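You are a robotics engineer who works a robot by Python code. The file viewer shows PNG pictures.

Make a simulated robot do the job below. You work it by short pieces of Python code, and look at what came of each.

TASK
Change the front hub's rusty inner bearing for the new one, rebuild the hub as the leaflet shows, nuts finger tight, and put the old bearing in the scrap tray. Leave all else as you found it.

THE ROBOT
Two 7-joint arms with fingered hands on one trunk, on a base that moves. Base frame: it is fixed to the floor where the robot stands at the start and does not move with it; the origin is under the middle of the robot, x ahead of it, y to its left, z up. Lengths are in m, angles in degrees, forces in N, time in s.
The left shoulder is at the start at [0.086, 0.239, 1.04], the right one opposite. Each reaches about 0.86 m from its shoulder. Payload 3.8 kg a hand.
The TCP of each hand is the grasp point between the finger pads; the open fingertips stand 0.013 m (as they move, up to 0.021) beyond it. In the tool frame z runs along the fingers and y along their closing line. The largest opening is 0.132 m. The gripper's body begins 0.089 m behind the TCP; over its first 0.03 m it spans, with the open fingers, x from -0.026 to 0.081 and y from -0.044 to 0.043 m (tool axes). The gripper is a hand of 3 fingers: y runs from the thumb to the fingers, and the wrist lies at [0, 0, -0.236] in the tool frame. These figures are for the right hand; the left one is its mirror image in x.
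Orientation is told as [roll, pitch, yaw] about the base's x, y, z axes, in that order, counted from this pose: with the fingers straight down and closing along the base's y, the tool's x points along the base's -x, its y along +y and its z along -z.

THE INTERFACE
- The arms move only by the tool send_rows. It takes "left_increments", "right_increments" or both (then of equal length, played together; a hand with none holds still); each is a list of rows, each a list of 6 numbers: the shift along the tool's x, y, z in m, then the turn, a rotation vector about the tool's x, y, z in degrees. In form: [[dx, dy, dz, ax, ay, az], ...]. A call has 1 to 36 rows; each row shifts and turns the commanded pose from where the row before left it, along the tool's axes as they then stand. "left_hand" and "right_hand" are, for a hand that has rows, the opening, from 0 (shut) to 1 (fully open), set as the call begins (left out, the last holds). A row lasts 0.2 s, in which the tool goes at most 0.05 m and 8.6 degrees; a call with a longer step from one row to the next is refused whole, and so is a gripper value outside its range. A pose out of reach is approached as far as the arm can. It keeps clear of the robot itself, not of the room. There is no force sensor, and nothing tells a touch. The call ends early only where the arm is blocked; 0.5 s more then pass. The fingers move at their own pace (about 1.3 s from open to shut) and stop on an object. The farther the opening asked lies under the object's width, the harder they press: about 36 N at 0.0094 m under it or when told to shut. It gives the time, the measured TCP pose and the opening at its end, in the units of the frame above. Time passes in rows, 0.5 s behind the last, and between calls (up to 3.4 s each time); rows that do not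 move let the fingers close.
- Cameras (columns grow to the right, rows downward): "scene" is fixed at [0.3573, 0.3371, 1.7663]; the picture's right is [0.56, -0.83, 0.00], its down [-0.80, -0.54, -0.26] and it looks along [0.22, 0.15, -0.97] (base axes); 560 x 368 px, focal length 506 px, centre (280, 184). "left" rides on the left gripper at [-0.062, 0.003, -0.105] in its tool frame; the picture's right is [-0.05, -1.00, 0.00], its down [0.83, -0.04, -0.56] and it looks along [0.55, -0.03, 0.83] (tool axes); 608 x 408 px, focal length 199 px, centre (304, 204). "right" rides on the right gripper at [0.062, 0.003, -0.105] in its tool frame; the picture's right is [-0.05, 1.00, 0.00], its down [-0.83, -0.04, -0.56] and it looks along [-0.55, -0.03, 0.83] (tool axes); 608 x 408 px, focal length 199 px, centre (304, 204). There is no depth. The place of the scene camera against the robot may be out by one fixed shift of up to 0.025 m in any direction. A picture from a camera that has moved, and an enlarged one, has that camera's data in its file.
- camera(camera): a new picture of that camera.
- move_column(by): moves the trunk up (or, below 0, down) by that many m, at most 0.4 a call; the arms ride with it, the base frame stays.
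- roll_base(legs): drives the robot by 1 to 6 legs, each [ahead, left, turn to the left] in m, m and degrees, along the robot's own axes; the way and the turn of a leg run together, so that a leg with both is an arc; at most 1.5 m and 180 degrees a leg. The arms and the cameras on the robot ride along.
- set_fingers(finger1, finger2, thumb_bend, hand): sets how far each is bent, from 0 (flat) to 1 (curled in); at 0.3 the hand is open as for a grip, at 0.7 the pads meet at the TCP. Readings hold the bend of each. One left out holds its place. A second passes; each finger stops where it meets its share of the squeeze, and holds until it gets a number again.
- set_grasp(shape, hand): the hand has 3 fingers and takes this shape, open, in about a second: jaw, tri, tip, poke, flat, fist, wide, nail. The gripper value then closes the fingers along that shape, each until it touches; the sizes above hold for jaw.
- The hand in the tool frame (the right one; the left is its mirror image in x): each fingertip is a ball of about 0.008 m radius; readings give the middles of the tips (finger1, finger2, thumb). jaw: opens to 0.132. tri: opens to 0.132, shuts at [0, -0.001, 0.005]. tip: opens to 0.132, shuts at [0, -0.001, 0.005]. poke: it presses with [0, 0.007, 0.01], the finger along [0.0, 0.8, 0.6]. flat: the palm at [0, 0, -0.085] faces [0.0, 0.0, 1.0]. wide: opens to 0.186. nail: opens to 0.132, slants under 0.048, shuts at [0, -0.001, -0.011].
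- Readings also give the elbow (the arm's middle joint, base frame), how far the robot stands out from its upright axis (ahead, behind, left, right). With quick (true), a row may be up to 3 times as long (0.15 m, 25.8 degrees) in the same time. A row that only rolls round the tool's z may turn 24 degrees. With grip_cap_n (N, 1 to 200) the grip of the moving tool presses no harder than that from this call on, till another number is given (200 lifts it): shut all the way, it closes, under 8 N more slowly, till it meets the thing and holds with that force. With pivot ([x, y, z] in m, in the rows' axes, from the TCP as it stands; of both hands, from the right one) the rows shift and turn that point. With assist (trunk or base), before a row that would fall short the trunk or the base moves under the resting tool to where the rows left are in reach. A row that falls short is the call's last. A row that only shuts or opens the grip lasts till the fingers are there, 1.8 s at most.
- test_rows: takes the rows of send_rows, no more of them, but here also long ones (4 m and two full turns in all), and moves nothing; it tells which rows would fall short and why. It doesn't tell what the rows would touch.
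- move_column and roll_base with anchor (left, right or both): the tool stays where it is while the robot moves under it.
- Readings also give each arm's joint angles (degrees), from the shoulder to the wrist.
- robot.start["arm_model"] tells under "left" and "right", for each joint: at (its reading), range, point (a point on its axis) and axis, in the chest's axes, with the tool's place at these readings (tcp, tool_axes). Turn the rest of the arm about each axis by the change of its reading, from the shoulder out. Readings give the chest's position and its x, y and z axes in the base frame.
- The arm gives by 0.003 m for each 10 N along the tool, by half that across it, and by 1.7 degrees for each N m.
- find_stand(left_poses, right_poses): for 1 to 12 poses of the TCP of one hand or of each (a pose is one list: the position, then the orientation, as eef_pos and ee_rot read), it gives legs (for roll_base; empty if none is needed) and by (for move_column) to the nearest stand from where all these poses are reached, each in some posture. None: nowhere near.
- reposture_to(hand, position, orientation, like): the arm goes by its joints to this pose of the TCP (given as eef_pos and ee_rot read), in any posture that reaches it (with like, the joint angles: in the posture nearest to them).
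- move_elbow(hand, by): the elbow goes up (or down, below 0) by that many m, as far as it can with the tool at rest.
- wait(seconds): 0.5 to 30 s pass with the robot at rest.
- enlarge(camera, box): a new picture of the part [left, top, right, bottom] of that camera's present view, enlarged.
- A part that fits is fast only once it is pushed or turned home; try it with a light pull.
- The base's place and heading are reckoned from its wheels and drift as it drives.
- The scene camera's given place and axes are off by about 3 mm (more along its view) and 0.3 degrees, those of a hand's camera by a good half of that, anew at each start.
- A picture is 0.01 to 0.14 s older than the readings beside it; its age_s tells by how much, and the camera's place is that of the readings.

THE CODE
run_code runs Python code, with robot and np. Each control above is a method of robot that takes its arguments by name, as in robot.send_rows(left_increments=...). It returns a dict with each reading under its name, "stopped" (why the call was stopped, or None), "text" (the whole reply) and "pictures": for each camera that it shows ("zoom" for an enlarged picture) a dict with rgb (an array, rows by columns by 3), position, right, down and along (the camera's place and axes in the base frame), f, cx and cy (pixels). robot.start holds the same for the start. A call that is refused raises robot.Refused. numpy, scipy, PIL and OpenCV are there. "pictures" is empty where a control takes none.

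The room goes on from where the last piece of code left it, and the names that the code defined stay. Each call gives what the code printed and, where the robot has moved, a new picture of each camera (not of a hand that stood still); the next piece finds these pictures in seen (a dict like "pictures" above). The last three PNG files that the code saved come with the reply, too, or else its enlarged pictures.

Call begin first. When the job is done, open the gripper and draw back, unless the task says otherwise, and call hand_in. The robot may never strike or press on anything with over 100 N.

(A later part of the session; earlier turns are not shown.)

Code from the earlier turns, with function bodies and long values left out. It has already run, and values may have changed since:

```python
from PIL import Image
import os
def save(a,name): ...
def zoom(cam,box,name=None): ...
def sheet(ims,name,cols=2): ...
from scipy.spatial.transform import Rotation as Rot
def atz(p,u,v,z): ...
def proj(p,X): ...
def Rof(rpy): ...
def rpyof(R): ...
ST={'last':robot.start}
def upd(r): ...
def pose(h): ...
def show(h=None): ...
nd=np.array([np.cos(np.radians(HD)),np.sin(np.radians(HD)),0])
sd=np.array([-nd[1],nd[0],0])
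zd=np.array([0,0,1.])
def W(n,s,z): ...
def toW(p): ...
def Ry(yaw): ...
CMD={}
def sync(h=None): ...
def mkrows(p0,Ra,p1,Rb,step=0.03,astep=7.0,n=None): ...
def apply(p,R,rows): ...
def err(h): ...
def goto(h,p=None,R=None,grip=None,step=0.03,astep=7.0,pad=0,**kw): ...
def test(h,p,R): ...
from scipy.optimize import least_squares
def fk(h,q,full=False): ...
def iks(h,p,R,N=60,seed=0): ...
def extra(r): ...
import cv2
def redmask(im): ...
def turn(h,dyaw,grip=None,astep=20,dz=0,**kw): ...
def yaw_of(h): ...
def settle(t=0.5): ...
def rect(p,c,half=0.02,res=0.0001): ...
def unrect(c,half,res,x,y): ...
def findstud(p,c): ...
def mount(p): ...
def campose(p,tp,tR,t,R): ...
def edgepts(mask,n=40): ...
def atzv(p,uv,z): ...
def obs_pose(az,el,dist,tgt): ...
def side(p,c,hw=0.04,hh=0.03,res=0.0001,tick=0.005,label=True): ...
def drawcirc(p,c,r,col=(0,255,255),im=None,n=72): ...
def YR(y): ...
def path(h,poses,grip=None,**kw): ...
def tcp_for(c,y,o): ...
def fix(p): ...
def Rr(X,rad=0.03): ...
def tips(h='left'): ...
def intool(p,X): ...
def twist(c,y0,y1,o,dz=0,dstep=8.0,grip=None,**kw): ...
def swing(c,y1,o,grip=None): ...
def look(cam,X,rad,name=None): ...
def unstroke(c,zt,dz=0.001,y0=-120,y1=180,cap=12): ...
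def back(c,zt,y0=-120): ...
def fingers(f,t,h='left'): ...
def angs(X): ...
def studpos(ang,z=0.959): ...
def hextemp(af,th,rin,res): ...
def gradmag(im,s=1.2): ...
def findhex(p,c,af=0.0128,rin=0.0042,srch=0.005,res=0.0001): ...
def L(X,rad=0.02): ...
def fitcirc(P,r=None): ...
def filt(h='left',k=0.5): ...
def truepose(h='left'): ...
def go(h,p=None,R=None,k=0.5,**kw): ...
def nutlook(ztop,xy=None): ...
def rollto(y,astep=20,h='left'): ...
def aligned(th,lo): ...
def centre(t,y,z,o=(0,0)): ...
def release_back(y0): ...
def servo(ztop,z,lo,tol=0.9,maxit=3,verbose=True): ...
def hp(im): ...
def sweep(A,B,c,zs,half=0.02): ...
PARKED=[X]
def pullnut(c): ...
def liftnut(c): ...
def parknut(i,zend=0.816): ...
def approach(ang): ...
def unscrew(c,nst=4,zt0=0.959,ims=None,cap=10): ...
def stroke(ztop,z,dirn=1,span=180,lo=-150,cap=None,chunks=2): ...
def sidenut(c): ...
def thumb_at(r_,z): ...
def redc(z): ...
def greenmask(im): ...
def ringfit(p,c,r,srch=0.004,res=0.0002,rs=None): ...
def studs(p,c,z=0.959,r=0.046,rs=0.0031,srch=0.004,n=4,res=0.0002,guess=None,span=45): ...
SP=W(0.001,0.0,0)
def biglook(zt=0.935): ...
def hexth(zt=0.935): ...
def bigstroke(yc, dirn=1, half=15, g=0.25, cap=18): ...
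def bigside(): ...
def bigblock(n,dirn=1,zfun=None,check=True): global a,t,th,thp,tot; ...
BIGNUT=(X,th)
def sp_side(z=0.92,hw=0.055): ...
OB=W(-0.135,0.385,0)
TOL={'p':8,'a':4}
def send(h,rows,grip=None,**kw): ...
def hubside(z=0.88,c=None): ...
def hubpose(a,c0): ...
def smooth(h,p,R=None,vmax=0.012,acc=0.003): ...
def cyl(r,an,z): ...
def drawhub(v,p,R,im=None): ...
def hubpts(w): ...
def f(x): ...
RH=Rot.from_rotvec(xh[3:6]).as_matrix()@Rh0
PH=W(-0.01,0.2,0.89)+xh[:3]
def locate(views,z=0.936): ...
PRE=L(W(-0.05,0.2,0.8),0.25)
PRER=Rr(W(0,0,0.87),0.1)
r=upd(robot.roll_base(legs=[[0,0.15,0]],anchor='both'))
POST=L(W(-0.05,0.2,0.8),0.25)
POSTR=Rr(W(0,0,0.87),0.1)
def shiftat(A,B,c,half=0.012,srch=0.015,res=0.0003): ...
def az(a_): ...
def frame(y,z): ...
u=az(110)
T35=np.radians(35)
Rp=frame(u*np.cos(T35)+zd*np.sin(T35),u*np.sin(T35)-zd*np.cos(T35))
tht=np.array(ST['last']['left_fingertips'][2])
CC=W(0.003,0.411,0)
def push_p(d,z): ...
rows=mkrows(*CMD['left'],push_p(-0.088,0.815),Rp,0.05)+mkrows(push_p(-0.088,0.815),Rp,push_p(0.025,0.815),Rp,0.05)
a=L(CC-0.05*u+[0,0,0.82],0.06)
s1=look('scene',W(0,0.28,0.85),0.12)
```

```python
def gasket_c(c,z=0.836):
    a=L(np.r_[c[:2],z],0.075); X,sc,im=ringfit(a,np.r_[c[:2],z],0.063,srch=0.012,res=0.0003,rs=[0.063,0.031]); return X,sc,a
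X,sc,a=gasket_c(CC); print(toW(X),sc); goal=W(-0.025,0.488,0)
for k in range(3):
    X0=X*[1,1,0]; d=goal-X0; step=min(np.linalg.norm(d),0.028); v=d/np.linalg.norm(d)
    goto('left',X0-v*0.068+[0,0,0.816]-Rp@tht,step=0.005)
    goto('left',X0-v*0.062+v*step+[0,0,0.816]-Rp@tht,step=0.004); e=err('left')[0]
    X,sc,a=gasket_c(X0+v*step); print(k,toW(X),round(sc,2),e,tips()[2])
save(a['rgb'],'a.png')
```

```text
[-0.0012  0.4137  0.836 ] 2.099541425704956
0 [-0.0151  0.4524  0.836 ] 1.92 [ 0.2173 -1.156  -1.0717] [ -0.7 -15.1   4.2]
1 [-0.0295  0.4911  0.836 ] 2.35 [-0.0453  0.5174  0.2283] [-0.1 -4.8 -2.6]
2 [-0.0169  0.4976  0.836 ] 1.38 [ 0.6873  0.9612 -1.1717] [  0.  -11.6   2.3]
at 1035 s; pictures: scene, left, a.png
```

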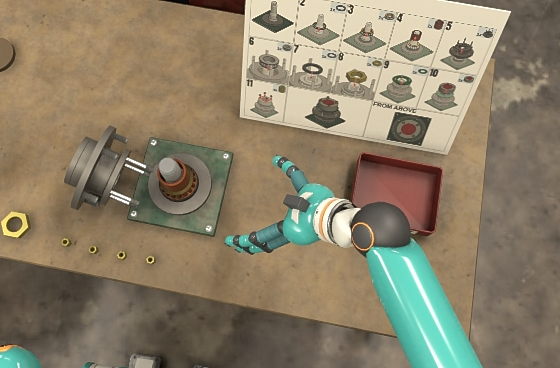

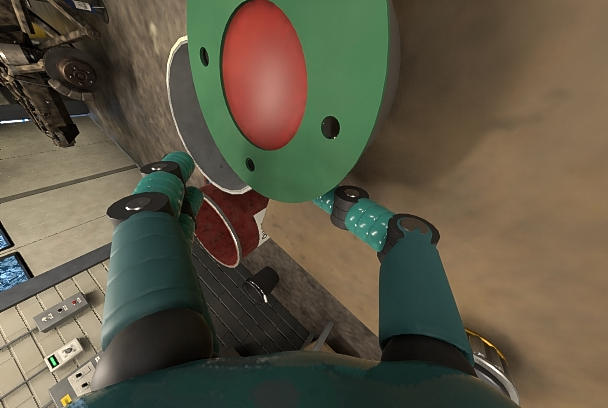

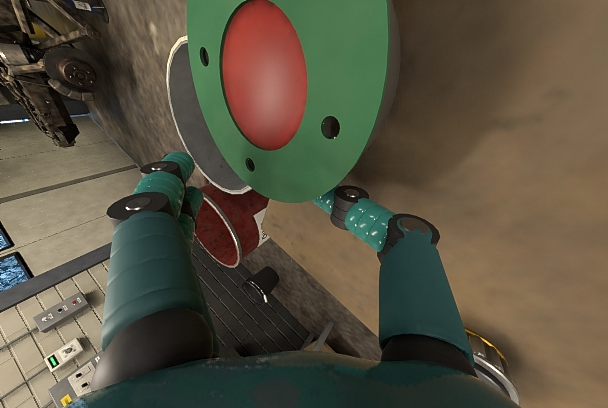

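```python
p=seen['left']; E=edgepts(greenmask(p['rgb']),150); E=E[E[:,1]>3]; xx,rs=fitcirc(atzv(p,E,0.836)); CCn=np.array([xx[0],xx[1],0]); print('gasket',toW(CCn),xx[2],rs)
P_,R_=pose('left'); print('tips',[toW(P_+R_@t_/1000) for t_ in tips()]); show('left')
```

```text
gasket [-0.0523  0.5668  0.    ] 0.04924652056079912 0.010114991243097463
tips [array([-0.0909,  0.5997,  0.8694]), array([-0.1136,  0.5907,  0.8696]), array([-0.0778,  0.5274,  0.8225])]
left [0.1973, 1.1078, 0.8311] [35.1, 0.1, 42.6] w 0.0713 j [89.5, 69.6, -108.3, 92.1, -101.1, 83.5, -25.3] el [0.052, 1.0418, 1.2021]
at 1035 s; pictures: none, as the robot has not moved
```

```python
E=edgepts(redmask(p['rgb'][:150])[0],80); E=E[(E[:,1]>3)&(E[:,1]<147)]; xx,rs=fitcirc(atzv(p,E,0.835)); CCn=np.array([xx[0],xx[1],0]); print('dome',toW(CCn),xx[2],rs)
print('edge',toW(atz(p,270,200,0.798)),toW(atz(p,268,235,0.798)),toW(atz(p,375,340,0.798)))
b=Rr(W(-0.03,0.53,0.82),0.1); save(b['rgb'][::-1,::-1].copy(),'a.png')
```

```text
dome [-0.039  0.579  0.   ] 0.02912357013062945 0.0005551871461183019
edge [-0.1452  0.5767  0.798 ] [-0.1947  0.5653  0.798 ] [-0.2035  0.4122  0.798 ]
at 1035 s; pictures: a.png
```

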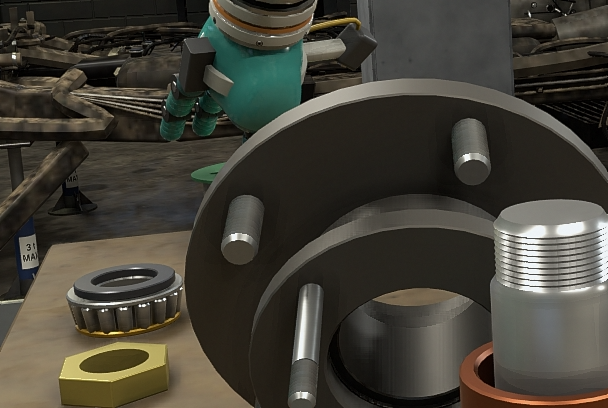

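```python
full=robot.camera(camera='left')['pictures']['left']
z1=zoom('left',[140,0,450,208]); z2=zoom('left',[230,140,380,240])
for z_ in (z1,z2): z_['cam']='left'; z_['tool']=pose('left')
z1=fix(z1); z2=fix(z2)
sheet([z1['rgb'],z2['rgb']],'a.png')
im=z1['rgb'].astype(float); gm=(im[...,1]-im[...,0]>25)&(im[...,1]-im[...,2]>22)&(im[...,1]>70)
n,l,st,c_=cv2.connectedComponentsWithStats(gm.astype(np.uint8)); gm=l==1+np.argmax(st[1:,4]); Eg=edgepts(gm,200); Eg=Eg[Eg[:,1]>4]
Er=edgepts(redmask(z1['rgb'])[0],80); Er=Er[Er[:,1]>4]
def planehit(p,uv,c,nrm):
    d=p['along'][None]+np.outer((uv[:,0]-p['cx'])/p['f'],p['right'])+np.outer((uv[:,1]-p['cy'])/p['f'],p['down'])
    return p['position']+d*(((c-p['position'])@nrm)/(d@nrm))[:,None]
def f(x):
    nrm=zd+x[3]*nd+x[4]*sd; nrm/=np.linalg.norm(nrm); c=W(*x[:3])
    r1=np.linalg.norm(planehit(z1,Eg,c,nrm)-c,axis=1); r1=np.where(abs(r1-0.063)<abs(r1-0.031),r1-0.063,r1-0.031)
    return r1*1000
for t0_ in (0,0.3):
    s=least_squares(f,[-0.04,0.585,0.83,0,t0_],loss='soft_l1',f_scale=0.5,x_scale=[.01,.01,.01,.1,.1]); print(s.x,np.median(abs(s.fun)))
print(toW(z1['position']))
```

```text
[-0.039   0.5791  0.8376 -0.0016  0.0589] 0.27093730010777084
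[-0.0253  0.483   0.9086  1.0666 -1.7068] 2.393918396847994e-13
[-0.0032  0.5024  0.9182]
at 1035 s; pictures: a.png
```

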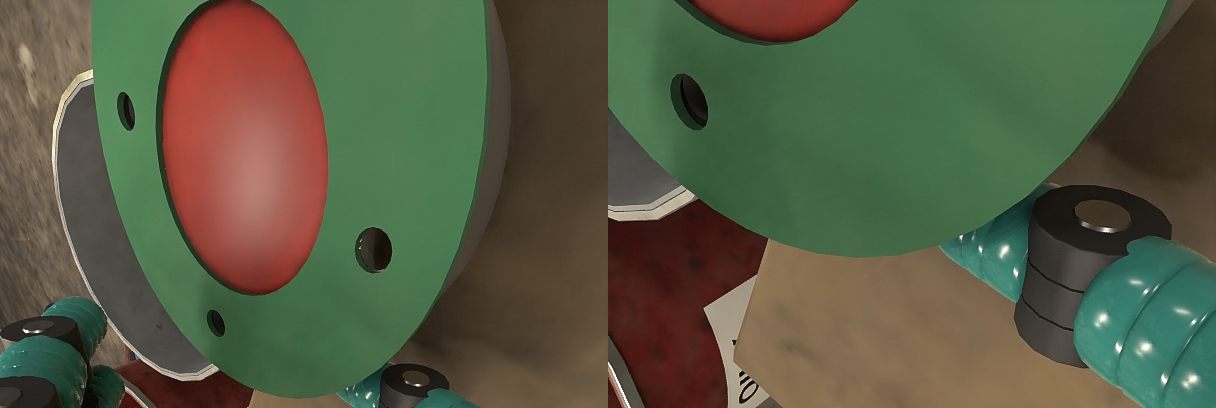

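```python
import glob,re
fs=sorted(glob.glob('*_*.png'),key=os.path.getmtime); print(fs[-30:])
im0=Image.open([f_ for f_ in fs if 'left' in f_][-1]); print(im0.info)
for uv in [(160,238),(143,300),(127,358),(135,372),(200,408)]: print(uv,toW(atz(z2,*uv,0.798)))
wall=np.array([(499,30),(508,70),(511,110),(508,160),(499,205),(485,240),(466,275)],float)
for zb in (0.797,0.800,0.803): print(zb,[(toW([*a_[0][:2],0]),a_[1]) for a_ in [fitcirc(atzv(z1,wall,zb),0.056)]])
```

```text
[]
Traceback (most recent call last):
  File "code110", line 3, in <module>
    im0=Image.open([f_ for f_ in fs if 'left' in f_][-1]); print(im0.info)
                   ~~~~~~~~~~~~~~~~~~~~~~~~~~~~~~~~~^^^^
IndexError: list index out of range
at 1035 s; pictures: none, as the robot has not moved
```

```python
print(os.listdir('.')[:10], os.listdir('..')[:10])
for uv in [(160,238),(143,300),(127,358),(135,372),(200,408)]: print(uv,toW(atz(z2,*uv,0.798)))
wall=np.array([(499,30),(508,70),(511,110),(508,160),(499,205),(485,240),(466,275)],float)
for zb in (0.797,0.800,0.803):
    P=atzv(z1,wall,zb)[:,:2]; s=least_squares(lambda c: np.hypot(*(P-c).T)-0.056,W(-0.04,0.58,0)[:2]); print(zb,toW([*s.x,0]),(s.fun*1000).round(1))
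g=im[...,1]; print(g[100,478:500].astype(int)); 
# top-surface-only fit
gm2=gm&(cv2.GaussianBlur(g,(0,0),0.7)>0.8*cv2.dilate(cv2.GaussianBlur(g*gm,(0,0),1),np.ones((9,9))))
n,l,st,c_=cv2.connectedComponentsWithStats(gm2.astype(np.uint8)); gm2=l==1+np.argmax(st[1:,4]); Eg=edgepts(gm2,300); Eg=Eg[Eg[:,1]>4]
s=least_squares(f,[-0.04,0.58,0.837,0,0.03],loss='soft_l1',f_scale=0.3,x_scale=[.01,.01,.01,.1,.1]); print(s.x,np.median(abs(s.fun)))
v=z1['rgb'].copy()
for e_ in Eg: cv2.circle(v,(int(e_[0]),int(e_[1])),1,(255,0,255),-1)
sheet([v,rect(fix(dict(full,cam='left',tool=pose('left'))),W(-0.1,0.54,0.798),0.12,0.0006)],'a.png')
```

```text
['now.json', '.link', '.new', 'a.png', '.mark', 'c.png', '.shown', 'printed.txt', 'pics', 'b.png'] ['start0']
(160, 238) [-0.1449  0.5784  0.798 ]
(143, 300) [-0.1686  0.5777  0.798 ]
(127, 358) [-0.1946  0.5771  0.798 ]
(135, 372) [-0.1972  0.5731  0.798 ]
(200, 408) [-0.1883  0.5502  0.798 ]
0.797 [-0.0412  0.5767  0.    ] [ 0.2  0.1 -0.1 -0.2  0.  -0.1  0.2]
0.8 [-0.0409  0.5761  0.    ] [ 0.1  0.  -0.1 -0.1  0.1 -0.1  0.1]
0.803 [-0.0406  0.5756  0.    ] [ 0.   0.  -0.  -0.1  0.1 -0.1  0. ]
[122 122 121 123 124 125 124 114  82  85  83  81  68  68  67  65  66  67  68  68  67  65]
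[-0.0391  0.5793  0.8376 -0.0034  0.0607] 0.29419491887801297
at 1035 s; pictures: a.png
```

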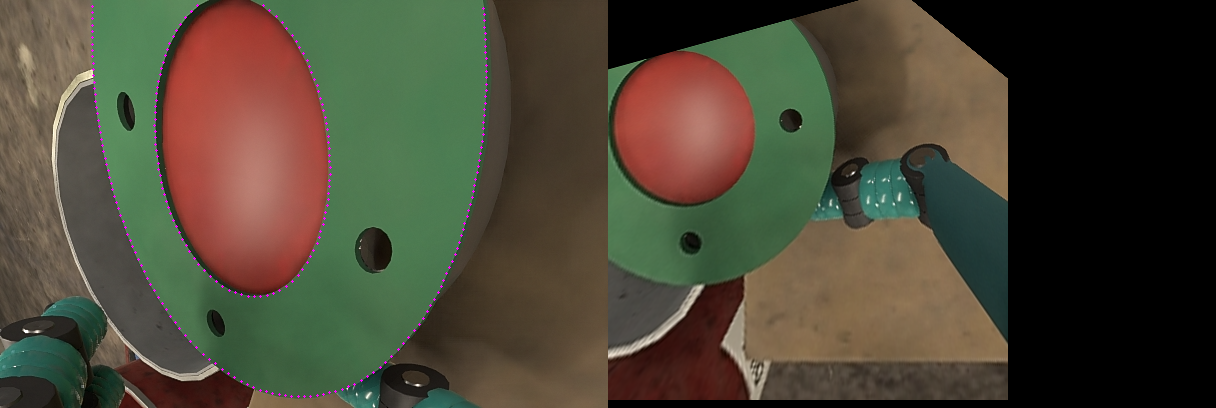

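```python
r=upd(robot.set_fingers(finger1=0.62,hand='left')); print(r['left_bend'],tips().ravel(),err('left'))
P_,R_=pose('left'); print('tips',[toW(P_+R_@t_/1000) for t_ in tips()])
def gasketpose(x0=(-0.04,0.575,0.837,0,0.03),box=[140,0,450,208]):
    global z1,Eg
    z1=zoom('left',box); z1['cam']='left'; z1['tool']=pose('left'); z1=fix(z1)
    im=z1['rgb'].astype(float); gm=(im[...,1]-im[...,0]>25)&(im[...,1]-im[...,2]>24)&(im[...,1]>70)
    n,l,st,c_=cv2.connectedComponentsWithStats(gm.astype(np.uint8)); gm=l==1+np.argmax(st[1:,4]); Eg=edgepts(gm,300); Eg=Eg[(Eg[:,1]>4)&(Eg[:,1]<404)&(Eg[:,0]>4)&(Eg[:,0]<604)]
    def f(x):
        nrm=zd+x[3]*nd+x[4]*sd; nrm/=np.linalg.norm(nrm); c=W(*x[:3])
        r1=np.linalg.norm(planehit(z1,Eg,c,nrm)-c,axis=1); return np.where(abs(r1-0.063)<abs(r1-0.031),r1-0.063,r1-0.031)*1000
    s=least_squares(f,x0,loss='cauchy',f_scale=0.7,x_scale=[.01,.01,.01,.1,.1]); return s.x,np.median(abs(s.fun))
print(gasketpose()); save(z1['rgb'],'a.png')
```

```text
[0.57, 0.3, 0.65] [-12.1  28.8   7.4  12.2  74.1   5.1   0.4 -13.8   3.3] (array([-1.8127,  1.2612,  2.8283]), array([0.6074, 0.1533, 0.2514]))
tips [array([-0.081 ,  0.5665,  0.8459]), array([-0.1162,  0.5914,  0.874 ]), array([-0.0799,  0.5275,  0.8244])]
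(array([-0.0399,  0.5765,  0.8379, -0.0331, -0.0107]), np.float64(0.28901880919025846))
at 1036 s; pictures: scene, left, a.png
```

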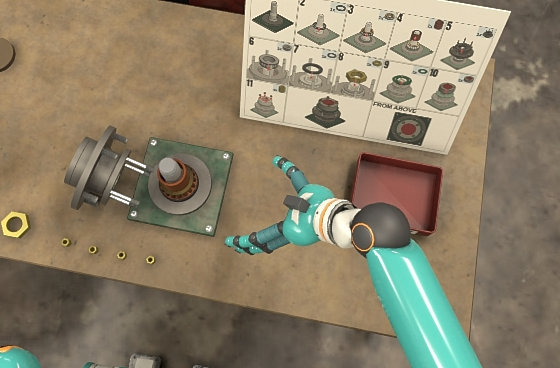

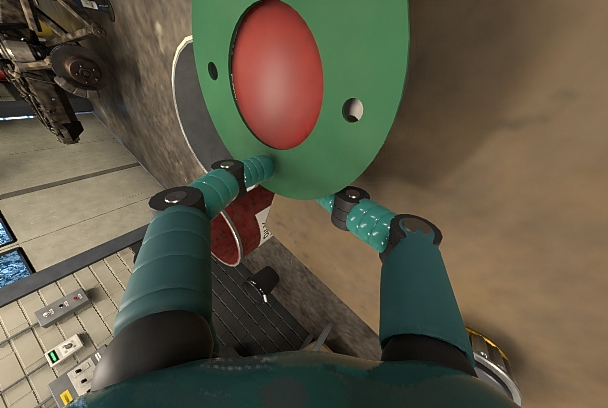

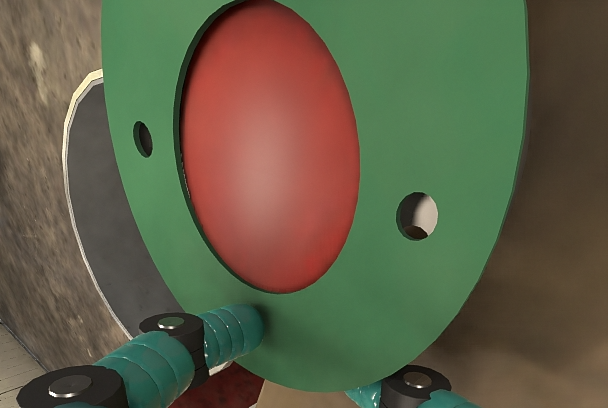

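```python
def domepose():
    Er=edgepts(redmask(z1['rgb'])[0],80); Er=Er[(Er[:,1]>4)]; xx,rs=fitcirc(atzv(z1,Er,0.835)); return toW([xx[0],xx[1],0]),xx[2],rs
print(domepose())
goto('left',CMD['left'][0]-0.010*sd,step=0.0015); print(tips().ravel(),err('left'))
P_,R_=pose('left'); print('tips',[toW(P_+R_@t_/1000) for t_ in tips()]); print(gasketpose(),domepose()); save(z1['rgb'],'a.png')
```

```text
(array([-0.0408,  0.5773,  0.    ]), np.float64(0.030536534778866357), np.float64(0.00034100665664296356))
[-12.2  19.6   4.2  12.2  74.1   5.1  -0.2 -12.8   3. ] (array([0.0282, 3.7866, 5.7283]), array([0.9633, 0.2111, 0.3537]))
tips [array([-0.0751,  0.5493,  0.8462]), array([-0.1137,  0.5827,  0.8772]), array([-0.0768,  0.52  ,  0.8281])]
(array([-0.0409,  0.5763,  0.8374, -0.0137, -0.0234]), np.float64(0.13352543959790214)) (array([-0.0414,  0.5779,  0.    ]), np.float64(0.031086092185488082), np.float64(0.00019023982063581454))
at 1038 s; pictures: scene, left, a.png
```

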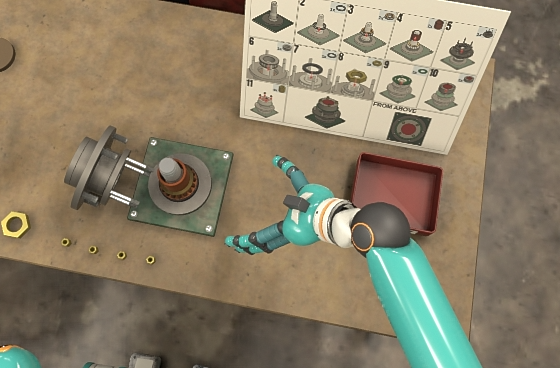

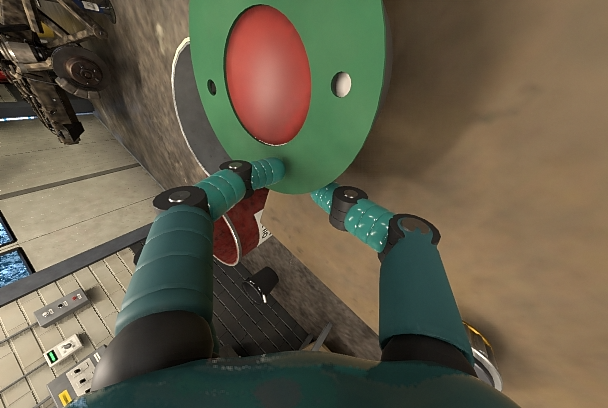

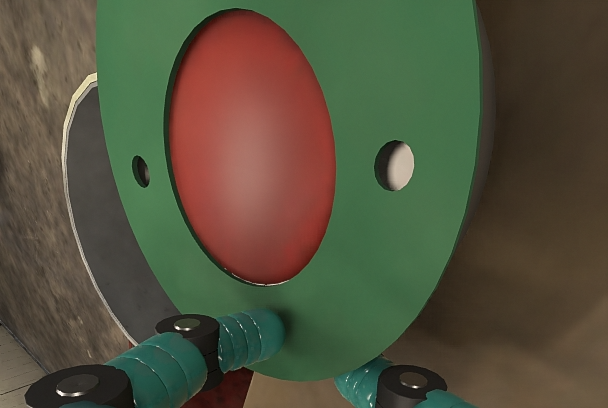

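```python
TOL['p']=14
f1=np.array([-0.0122,0.020,0.0045])
def tipcmd(): return CMD['left'][0]+CMD['left'][1]@f1
def tipnow(): P_,R_=pose('left'); return [toW(P_+R_@t_/1000).round(4) for t_ in tips()]
def about(T,R,step=0.004,astep=4):
    T0=tipcmd(); Ra=CMD['left'][1]; rv=Rot.from_matrix(Ra.T@R).as_rotvec()
    n=max(1,int(np.ceil(np.linalg.norm(T-T0)/step)),int(np.ceil(np.degrees(np.linalg.norm(rv))/astep)))
    ps=[]
    for k in np.arange(1,n+1)/n:
        Rk=Ra@Rot.from_rotvec(rv*k).as_matrix(); ps.append((T0+(T-T0)*k-Rk@f1,Rk))
    return path('left',ps)
def tilted(ua,t):
    u=az(ua); t=np.radians(t); return frame(u*np.cos(t)+zd*np.sin(t),u*np.sin(t)-zd*np.cos(t))
print(toW(tipcmd()),tipnow())
r=upd(robot.set_fingers(finger2=0.1,thumb_bend=0.60,hand='left')); print(tips().ravel(),err('left')[0],tipnow())
about(tipcmd()+0.014*nd-0.010*sd+[0,0,0.002],CMD['left'][1],step=0.002); print(err('left')[0],tipnow())
about(tipcmd()+0.012*nd-0.004*sd,CMD['left'][1],step=0.002); print(err('left')[0],tipnow())
print(gasketpose(box=[130,10,460,231]),domepose()); save(z1['rgb'],'a.png')
```

```text
[-0.0766  0.5464  0.8401] [array([-0.0751,  0.5493,  0.8462]), array([-0.1137,  0.5827,  0.8772]), array([-0.0768,  0.52  ,  0.8281])]
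[-11.3  20.8   5.5  12.   93.7  -6.    0.4 -22.6   1.6] [-0.5718  2.4866  5.9283] [array([-0.0775,  0.5497,  0.8459]), array([-0.1178,  0.591 ,  0.8975]), array([-0.0754,  0.5105,  0.8237])]
[-0.2464  0.8093  5.2283] [array([-0.0645,  0.541 ,  0.8469]), array([-0.1042,  0.5791,  0.899 ]), array([-0.0613,  0.4996,  0.8253])]
[0.2395 2.1685 2.1283] [array([-0.0505,  0.5371,  0.8474]), array([-0.0909,  0.5769,  0.8953]), array([-0.0484,  0.4965,  0.8223])]
(array([-0.0393,  0.5773,  0.8389,  0.0002, -0.0258]), np.float64(0.3370367235632499)) (array([-0.0418,  0.581 ,  0.    ]), np.float64(0.03144998751605372), np.float64(0.00019456171228200356))
at 1043 s; pictures: scene, left, a.png
```

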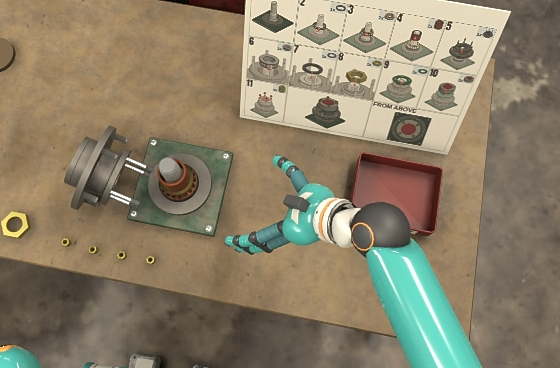

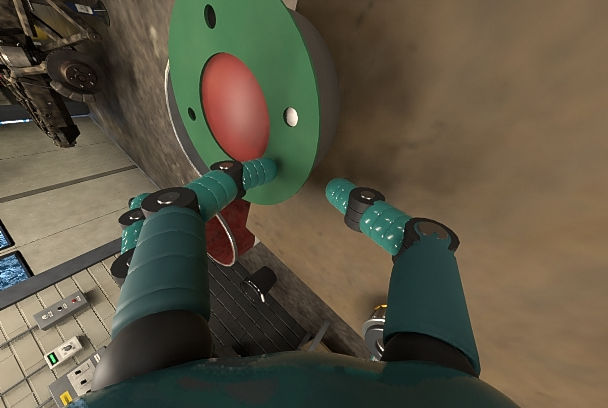

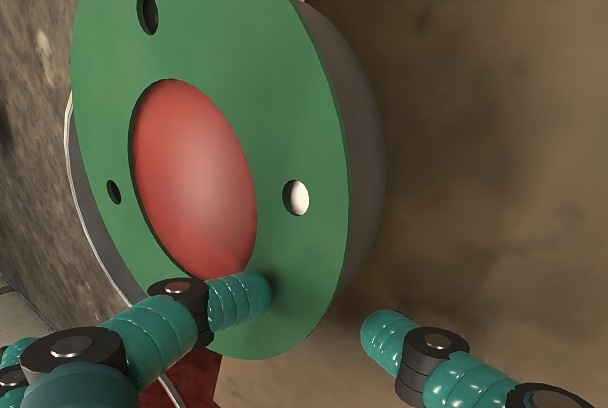

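```python
T0=tipcmd()
about(T0,tilted(110,0),astep=3); print(err('left'),tipnow(),tips().ravel())
r=upd(robot.set_fingers(thumb_bend=0.1,hand='left')); print(err('left')[0],tipnow(),tips().ravel())
rows=mkrows(*CMD['left'],CMD['left'][0],tilted(255,0),0.05,12); print(robot.test_rows(left_increments=rows)['text'][:200])
b=Rr(W(-0.04,0.55,0.85),0.1); save(L(W(-0.04,0.57,0.836),0.08)['rgb'],'a.png')
```

```text
(array([0.6131, 2.9314, 6.4264]), array([ 0.7637, -0.3832,  0.2021])) [array([-0.0463,  0.5274,  0.8467]), array([-0.0972,  0.5957,  0.8593]), array([-0.0456,  0.4914,  0.8512])] [-12.   12.    6.5  12.   93.7  -6.   -0.3 -22.    1.7]
[-0.9869  4.1314  6.4264] [array([-0.0479,  0.5327,  0.8465]), array([-0.0982,  0.5974,  0.8598]), array([-0.0275,  0.4391,  0.8511])] [-12.7  15.5   6.9  12.   93.7  -6.    0.4 -79.3   1.1]
every row is in reach
left fingertips at the last pose, as now bent (base frame): [[0.221, 1.079, 0.839], [0.255, 1.004, 0.852], [0.22, 1.174, 0.845]]
at 1047 s; pictures: scene, left, a.png
```

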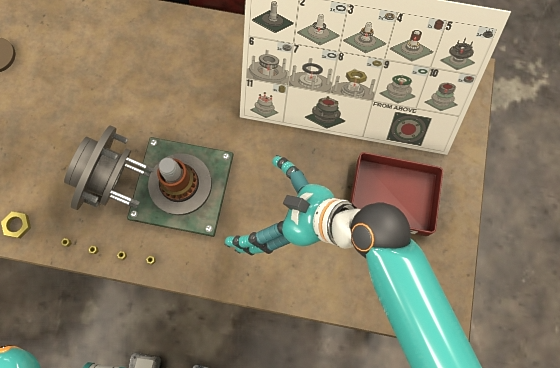

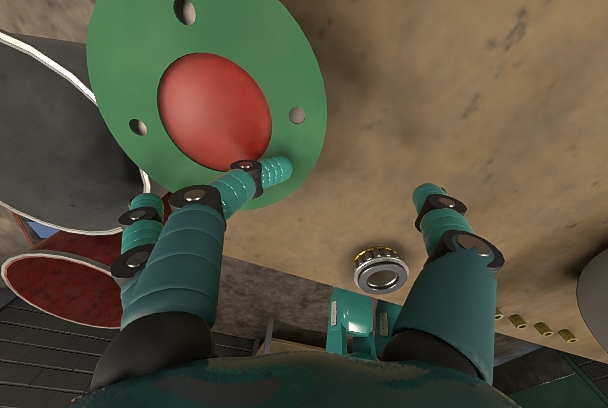

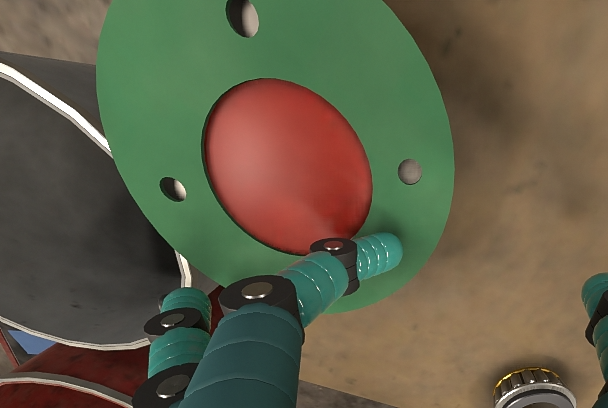

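```python
f1=np.array([-0.0125,0.016,0.0065]); T0=tipcmd()+[0,0,0.001]
about(T0,tilted(160,-2),astep=5); print(err('left')[0],tipnow())
about(T0,tilted(210,-5),astep=5); print(err('left')[0],tipnow())
about(T0,tilted(262,-5),astep=5); print(err('left'),tipnow(),tips().ravel(),ST['last']['left_joint angles'])
save(L(W(-0.04,0.575,0.836),0.08)['rgb'],'a.png')
```

```text
[-2.1576  2.4394  4.4719] [array([-0.0532,  0.5325,  0.846 ]), array([-0.1317,  0.5357,  0.8558]), array([0.0469, 0.4829, 0.8616])]
[-0.0819  0.2421  4.3566] [array([-0.045 ,  0.5299,  0.8472]), array([-0.1047,  0.4687,  0.8516]), array([0.05  , 0.5713, 0.8671])]
(array([ 3.1873, -2.5456,  6.2566]), array([-0.5054, -0.4411, -0.3016])) [array([-0.0463,  0.528 ,  0.8487]), array([-0.0341,  0.4441,  0.8541]), array([-0.0191,  0.6292,  0.8686])] [-12.2  13.    5.5  12.   93.7  -6.    0.2 -92.2  -6.3] [89.6, 81.9, -104.6, 85.3, -79.7, 60.6, 100.7]
at 1056 s; pictures: scene, left, a.png
```

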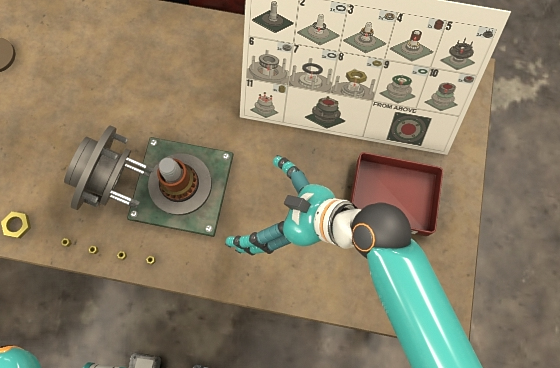

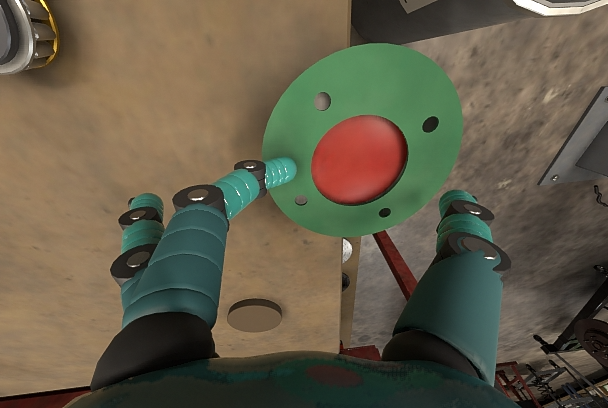

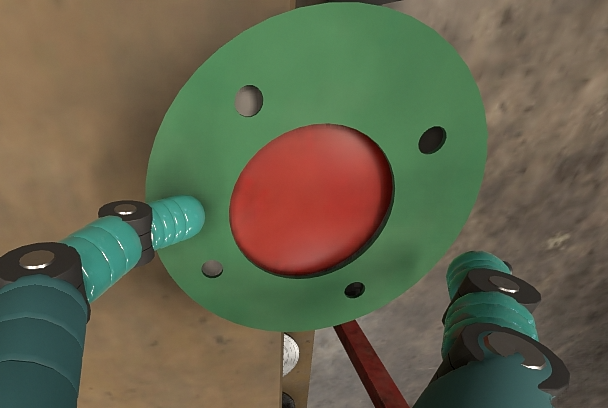

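```python
upd(robot.set_fingers(thumb_bend=0.0,finger1=0.60,hand='left')); settle(1.0); print(err('left')[0],tipnow(),tips().ravel())
about(tipcmd()+0.008*sd+[0,0,0.0015],CMD['left'][1],step=0.002); print(err('left')[0],tipnow(),tips().ravel())
print(gasketpose(box=[230,30,560,251]),domepose()); save(z1['rgb'],'a.png')
```

```text
[ 0.3873  1.4544 -0.6434] [array([-0.0484,  0.5243,  0.8379]), array([-0.0351,  0.4488,  0.8463]), array([-0.0199,  0.6392,  0.8682])] [-12.   21.9   8.5  12.   93.7  -6.   -0.4 -98.  -11.6]
[1.0745 1.4741 0.3566] [array([-0.0473,  0.5322,  0.8418]), array([-0.0345,  0.4566,  0.8488]), array([-0.0182,  0.6452,  0.8673])] [-11.6  21.6   7.2  12.   93.7  -6.    0.9 -96.2  -8.3]
Traceback (most recent call last):
  File "code117", line 3, in <module>
    print(gasketpose(box=[230,30,560,251]),domepose()); save(z1['rgb'],'a.png')
          ~~~~~~~~~~^^^^^^^^^^^^^^^^^^^^^^
  File "code112", line 7, in gasketpose
    n,l,st,c_=cv2.connectedComponentsWithStats(gm.astype(np.uint8)); gm=l==1+np.argmax(st[1:,4]); Eg=edgepts(gm,300); Eg=Eg[(Eg[:,1]>4)&(Eg[:,1]<404)&(Eg[:,0]>4)&(Eg[:,0]<604)]
                                                                             ~~~~~~~~~^^^^^^^^^^
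ValueError: attempt to get argmax of an empty sequence
at 1061 s; pictures: scene, left, 1226_zoom.png
```

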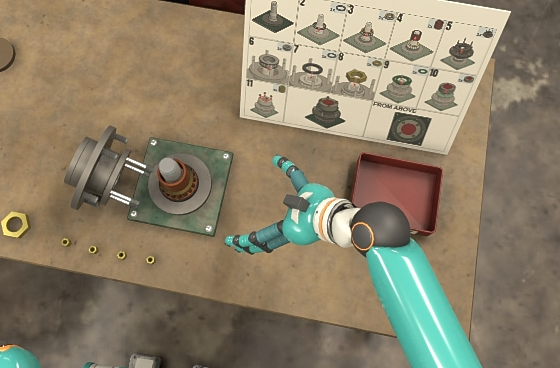

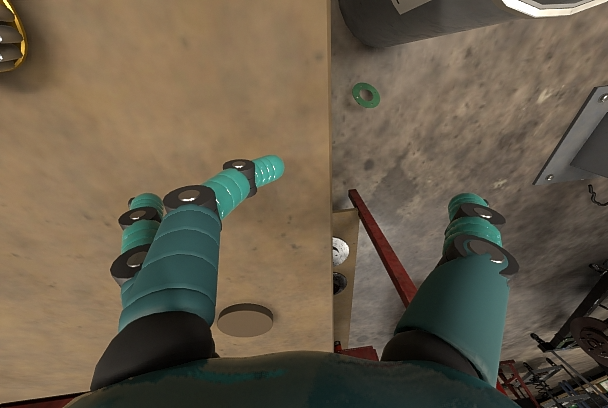

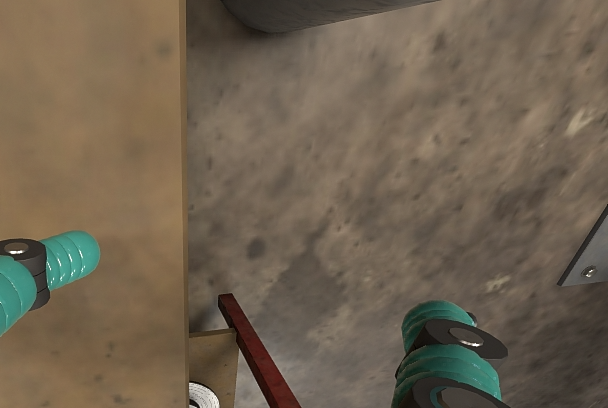

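```python
filt('left',0.8); go('left',CMD['left'][0]+[0,0,0.1],step=0.02); upd(robot.set_grasp(shape='jaw',hand='left'))
G0=atz(seen['left'],365,95,0.0); print('gasket',G0,toW(G0))
go('left',W(-0.10,0.62,0.98),YR(180),step=0.03); settle(); p1=robot.camera(camera='left')['pictures']['left']
go('left',W(-0.10,0.62,0.98),YR(90),step=0.03); settle(); p2=robot.camera(camera='left')['pictures']['left']
go('left',W(-0.10,0.62,0.98),YR(0),step=0.03); settle(); p3=robot.camera(camera='left')['pictures']['left']
sheet([p1['rgb'],p2['rgb']],'a.png')
```

```text
gasket [0.1595 1.4732 0.    ] [0.0256 0.8867 0.    ]
at 1077 s; pictures: scene, left, a.png
```

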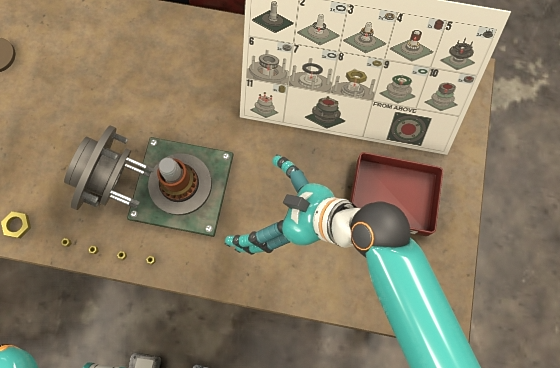

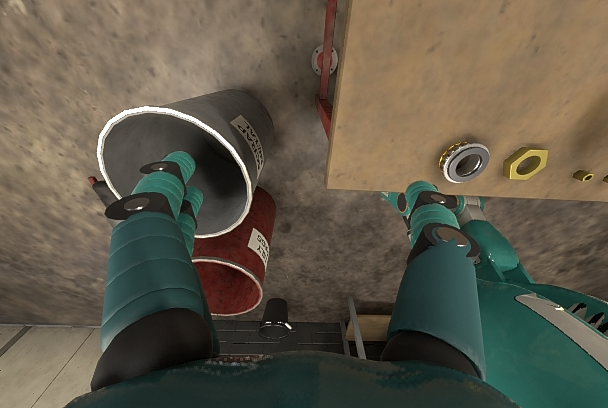

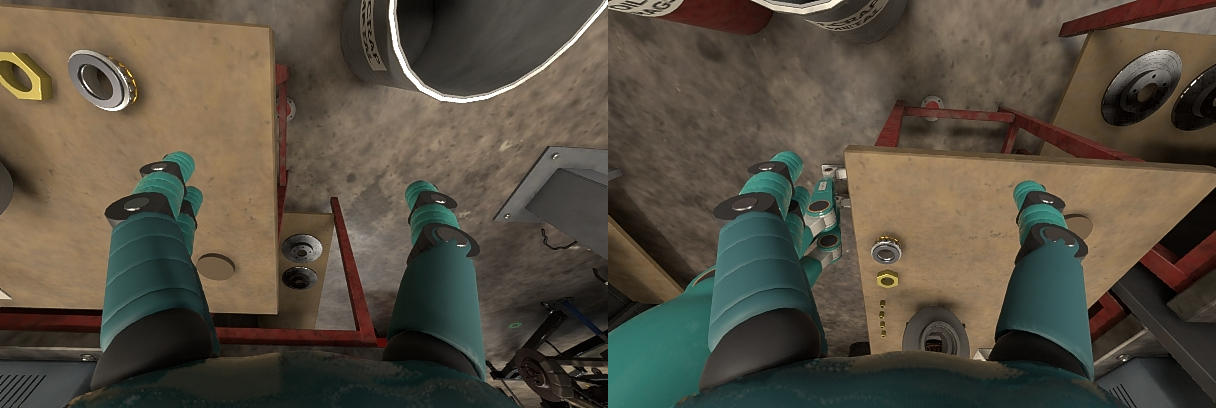

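```python
import inspect
for k in ['p1','p2']:
    p=globals()[k]; print(k,p['position'],p['along'])
print(toW(atz(p1,515,325,0)), atz(p1,515,325,0))
print(toW(atz(p1,288,108,0.02)), toW(atz(p2,324,107,0.02)), toW(atz(seen['left'],324,60,0.02)))
print(show())
save(p1['rgb'],'p1.png'); save(seen['left']['rgb'],'l.png'); save(seen['scene']['rgb'],'s.png')
```

```text
p1 [0.0927 1.1511 1.0811] [ 0.4983  0.2461 -0.8313]
p2 [0.1215 1.2349 1.0813] [ 0.2423 -0.503  -0.8296]
[2.0506 3.099  0.    ] [1.1739 4.2956 0.    ]
[-0.0079  0.5502  0.02  ] [0.0017 0.5396 0.02  ] [0.0085 0.5348 0.02  ]
left [0.1465, 1.1796, 0.9794] [-0.2, 0.0, 22.7] w 0.1318 j [87.7, 100.4, -90.7, 86.3, -73.0, 77.7, -87.9] el [-0.1169, 1.0513, 1.2738]
right [0.5029, 0.4724, 0.9838] [0.0, -46.4, 98.1] w 0.1317 j [48.6, 81.8, -40.9, 104.6, 122.4, -55.5, -144.4] el [0.3406, 0.0739, 1.1602]
None
at 1077 s; pictures: p1.png, l.png, s.png
```

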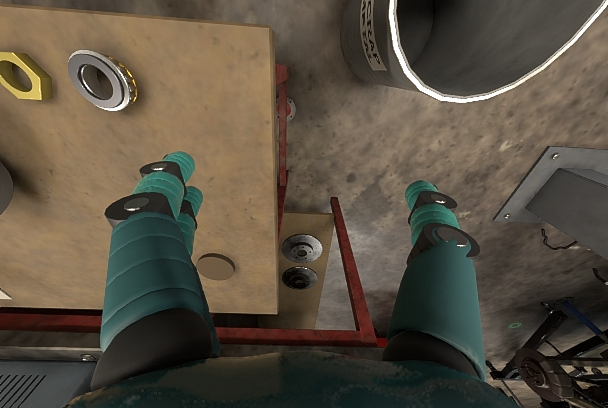

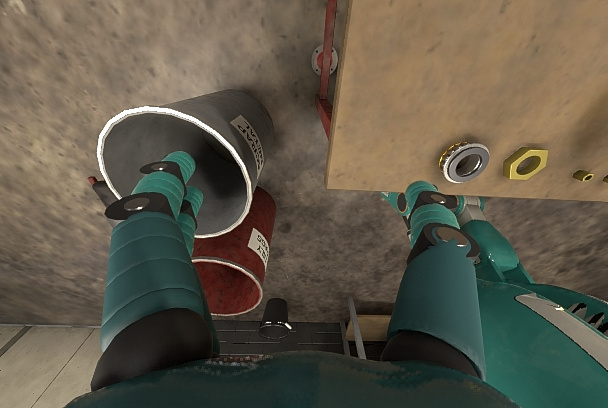

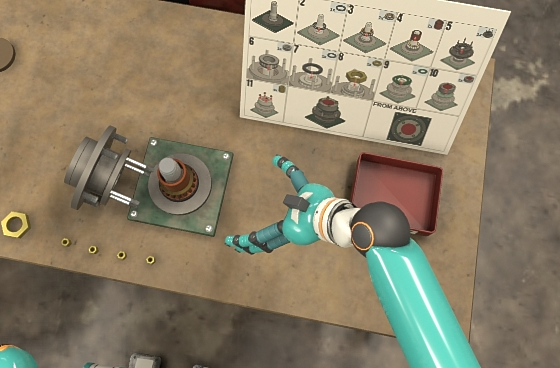

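```python
sync()
go('left',W(-0.06,0.35,1.08),YR(45),step=0.04)
go('left',W(-0.01,0.12,1.06),YR(90),grip=0.1,step=0.04); settle(0.8)
def prof():
    P_,R_=pose('left'); v=Rr(P_-R_[:,2]*0.06,0.13)
    ys=np.arange(-0.1,0.1,0.0004); zs=np.arange(-0.17,0.04,0.0004)
    X=P_+ys[None,:,None]*R_[:,1]+zs[:,None,None]*R_[:,2]
    uv=proj(v,X).astype(np.float32)-0.5
    im=cv2.remap(v['rgb'],uv[...,0],uv[...,1],cv2.INTER_CUBIC); im=(255*(im/255.)**0.7).astype(np.uint8).copy()
    for y in np.arange(-0.1,0.1,0.02):
        x=int((y+0.1)/0.0004); cv2.line(im,(x,0),(x,im.shape[0]),(255,255,0),1); cv2.putText(im,'%d'%round(y*1000),(x+2,12),0,0.36,(255,255,0),1)
    for z in np.arange(-0.16,0.04,0.02):
        y=int((z+0.17)/0.0004); cv2.line(im,(0,y),(im.shape[1],y),(255,255,0),1); cv2.putText(im,'%d'%round(z*1000),(2,y-2),0,0.36,(255,255,0),1)
    return im
a=prof(); print(tips())
go('left',grip=0.35,pad=3); b=prof(); print(tips()); show()
sheet([a,b],'prof.png')
```

```text
[[-12.1  13.4   4.9]
 [ 12.1  13.7   4.9]
 [  0.1 -15.3   4.3]]
[[-12.2  30.8   5.4]
 [ 12.3  31.7   4.6]
 [  0.  -32.4   4.4]]
left [0.4243, 0.7536, 1.0592] [0.1, -0.1, 112.7] w 0.0466 j [114.5, 43.3, -86.0, 82.9, -69.8, 87.1, 62.3] el [0.1757, 0.9219, 1.3005]
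right [0.5042, 0.4717, 0.9837] [0.0, -46.4, 98.1] w 0.1317 j [49.0, 83.2, -39.8, 105.8, 122.9, -55.3, -144.0] el [0.3386, 0.073, 1.1584]
at 1083 s; pictures: scene, left, prof.png
```

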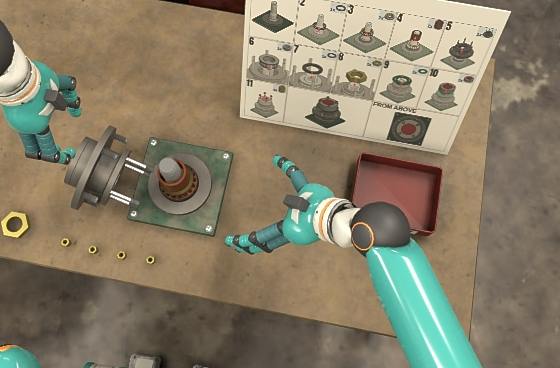

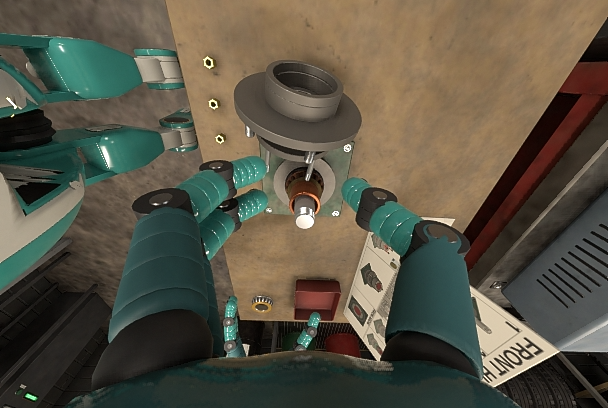

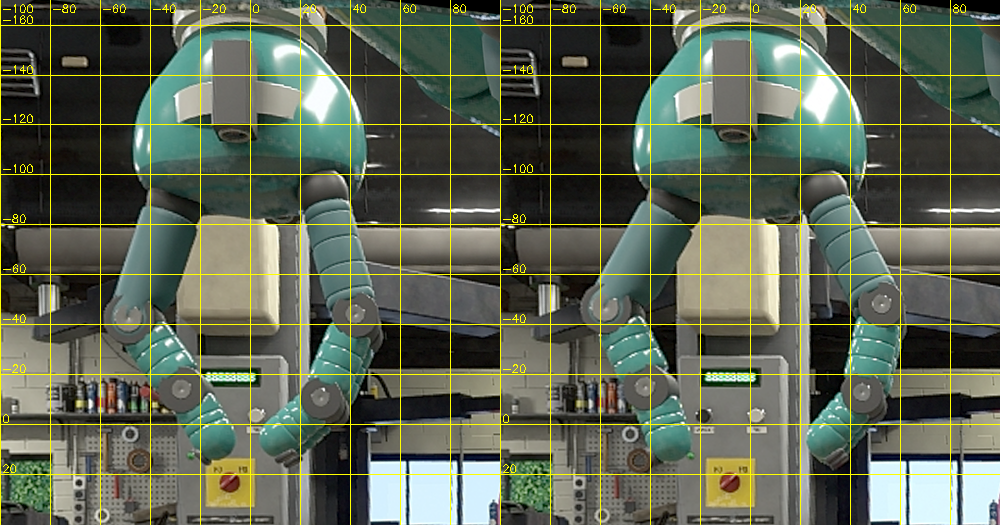

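```python
def radial(ua,pitch):
    """hand stands on side az(ua) of the hub, pointing inward, pitch below horizontal; fingers under"""
    u=az(ua); t=np.radians(pitch); z=-u*np.cos(t)-zd*np.sin(t); y=u*np.sin(t)-zd*np.cos(t); return frame(y,z)
def best(h,p,R,N=14):
    o=iks(h,p,R,N=N)
    return [(round(m),q.round().astype(int).tolist(),toW(e).round(2).tolist()) for m,q,e in o[:2]]
for ds,dn in [(0,0),(0.07,0)]:
    sh=-sd*ds-nd*dn
    print('stand',ds,dn)
    for c,z in [((0.005,0.273),0.83),((0.005,0.273),0.99),((0,0),0.99),((0,0),0.855)]:
        for h,ua in [('left',90),('right',-90)]:
            p=W(c[0],c[1],z)+az(ua)*0.068+sh
            print(c,z,h,best(h,p,radial(ua,30))[:1])
```

```text
stand 0 0
(0.005, 0.273) 0.83 left [(42, [63, 61, -80, 53, -17, 73, -116], [-0.25, 0.53, 1.1])]
(0.005, 0.273) 0.83 right [(49, [83, 26, -96, 64, -11, 28, -97], [-0.16, -0.2, 1.09])]
(0.005, 0.273) 0.99 left [(43, [91, 77, -104, 72, -4, 72, -109], [-0.27, 0.55, 1.23])]
(0.005, 0.273) 0.99 right [(56, [97, 37, -91, 81, -27, 28, -68], [-0.15, -0.24, 1.19])]
(0, 0) 0.99 left [(53, [59, 43, -37, 91, -73, 62, -50], [-0.22, 0.46, 1.04])]
(0, 0) 0.99 right [(55, [63, 65, -52, 89, -44, 60, -73], [-0.26, -0.42, 1.12])]
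(0, 0) 0.855 left [(64, [67, 47, -72, 80, -43, 41, -81], [-0.21, 0.46, 1.07])]
(0, 0) 0.855 right [(65, [68, 60, -81, 77, -23, 50, -101], [-0.24, -0.39, 1.11])]
stand 0.07 0
(0.005, 0.273) 0.83 left [(54, [65, 61, -81, 65, -19, 61, -111], [-0.25, 0.52, 1.1])]
(0.005, 0.273) 0.83 right [(55, [62, 32, -62, 71, -61, 43, -72], [-0.21, -0.27, 1.02])]
(0.005, 0.273) 0.99 left [(53, [80, 75, -82, 81, -18, 62, -95], [-0.27, 0.56, 1.2])]
(0.005, 0.273) 0.99 right [(54, [96, 47, -93, 87, -21, 30, -77], [-0.17, -0.29, 1.2])]
(0, 0) 0.99 left [(55, [90, 49, -84, 89, -34, 32, -67], [-0.17, 0.44, 1.18])]
(0, 0) 0.99 right [(52, [70, 74, -67, 83, -28, 63, -88], [-0.28, -0.44, 1.17])]
(0, 0) 0.855 left [(60, [67, 37, -68, 77, -55, 39, -71], [-0.2, 0.42, 1.05])]
(0, 0) 0.855 right [(55, [65, 64, -77, 71, -22, 60, -106], [-0.26, -0.41, 1.11])]
at 1083 s; pictures: none, as the robot has not moved
```

```python
UA=80.2; U=az(UA); FOOT=W(-0.0125,0.171,0.799)
def hubarc(phi):
    f=np.radians(phi); a=-U*np.sin(f)+zd*np.cos(f); x=U*np.cos(f)+zd*np.sin(f)
    if phi>=90: P=FOOT+0.083*x-0.0395*a
    elif phi>=36.1: P=FOOT+0.0125*U+0.083*x-0.027*a
    else: P=FOOT+0.0583*U+0.046*x
    return P,np.stack([x,np.cross(a,x),a],1)
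def handon(P,Rh,th):
    x,a=Rh[:,0],Rh[:,2]; t=np.radians(th)
    return frame(x*np.sin(t)-a*np.cos(t),-x*np.cos(t)-a*np.sin(t))
P_,Rh=hubarc(110.5); print(toW(P_),toW(PH))
Rg=handon(P_,Rh,0); G=PH+RH@np.array([0.074,0,0.0333])
print(test('left',G+Rh[:,0]*0.06,Rg))
go('left',G+Rh[:,0]*0.09,Rg,grip=0.2); go('left',G+Rh[:,0]*0.04,Rg); settle(); show('left')
v=L(PH+RH@np.array([0.03,0,0.04]),0.11); w=Rr(PH+RH@np.array([0.03,0,0.04]),0.12)
sheet([drawhub(v,PH,RH),drawhub(w,PH,RH)],'a.png')
```

```text
[-0.0112  0.1788  0.8906] [-0.0095  0.1783  0.8868]
every row is in reach
left fingertips at the last pose, as now bent (base frame): [[0.423, 0.762, 1.008], [0.399, 0.757, 1.008], [0.424, 0.701, 0.987]]
left [0.4171, 0.7352, 0.9832] [20.5, -0.1, 12.9] w 0.0255 j [111.1, 28.4, -89.5, 80.9, -83.9, 96.5, -26.5] el [0.229, 0.8621, 1.2576]
at 1088 s; pictures: scene, left, a.png
```

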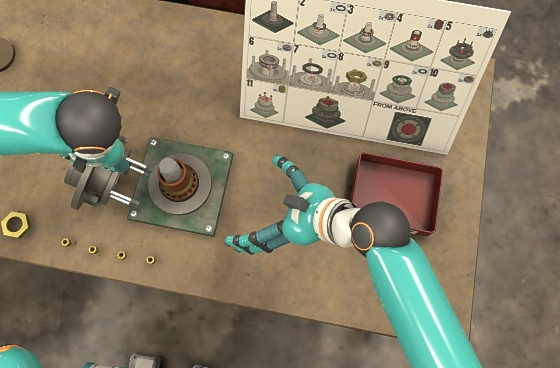

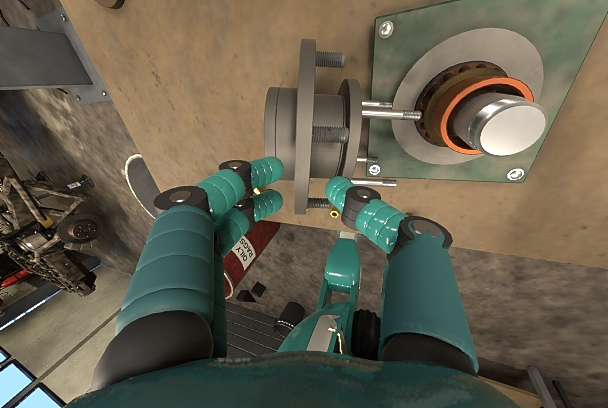

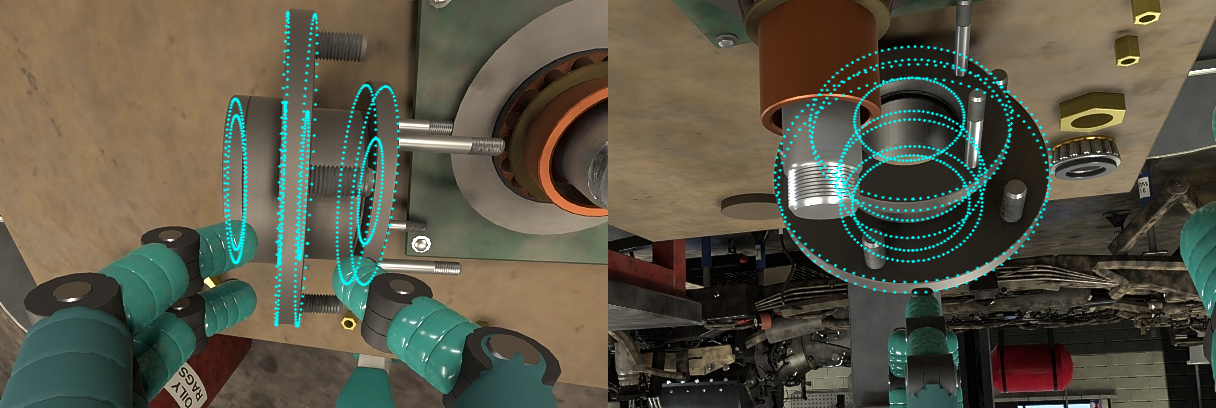

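```python
OFF=PH-hubarc(110.5)[0]
def arcpose(phi,th=0,r=0.070,zc=0.0333):
    P,Rh=hubarc(phi); P=P+OFF; R=handon(P,Rh,th)
    return P+Rh@np.array([r,0,zc])-R[:,2]*0.0047,R
go('left',*arcpose(110.5),step=0.008); go('left',grip=0.15,pad=2); print(tips(),err('left'))
path('left',[arcpose(f) for f in np.arange(109,89.9,-1.5)]); settle(); print(err('left'),tips())
P_,Rh=hubarc(91); P_=P_+OFF
v=L(P_+Rh@np.array([0.03,0,0.04]),0.11); w=Rr(P_+Rh@np.array([0.03,0,0.04]),0.12)
sheet([drawhub(v,P_,Rh),drawhub(w,P_,Rh)],'a.png')
```

```text
[[-11.8  17.2   4.7]
 [ 12.   18.5   5. ]
 [  0.1 -19.5   4. ]] (array([-0.3603, -0.377 ,  0.3399]), array([ 0.0112, -0.0487,  0.    ]))
(array([0.7612, 1.3591, 0.86  ]), array([-0.053 , -0.2172, -0.1002])) [[-12.2  17.9   5. ]
 [ 11.5  17.8   6.6]
 [  0.6 -19.6   3.8]]
at 1096 s; pictures: scene, left, a.png
```

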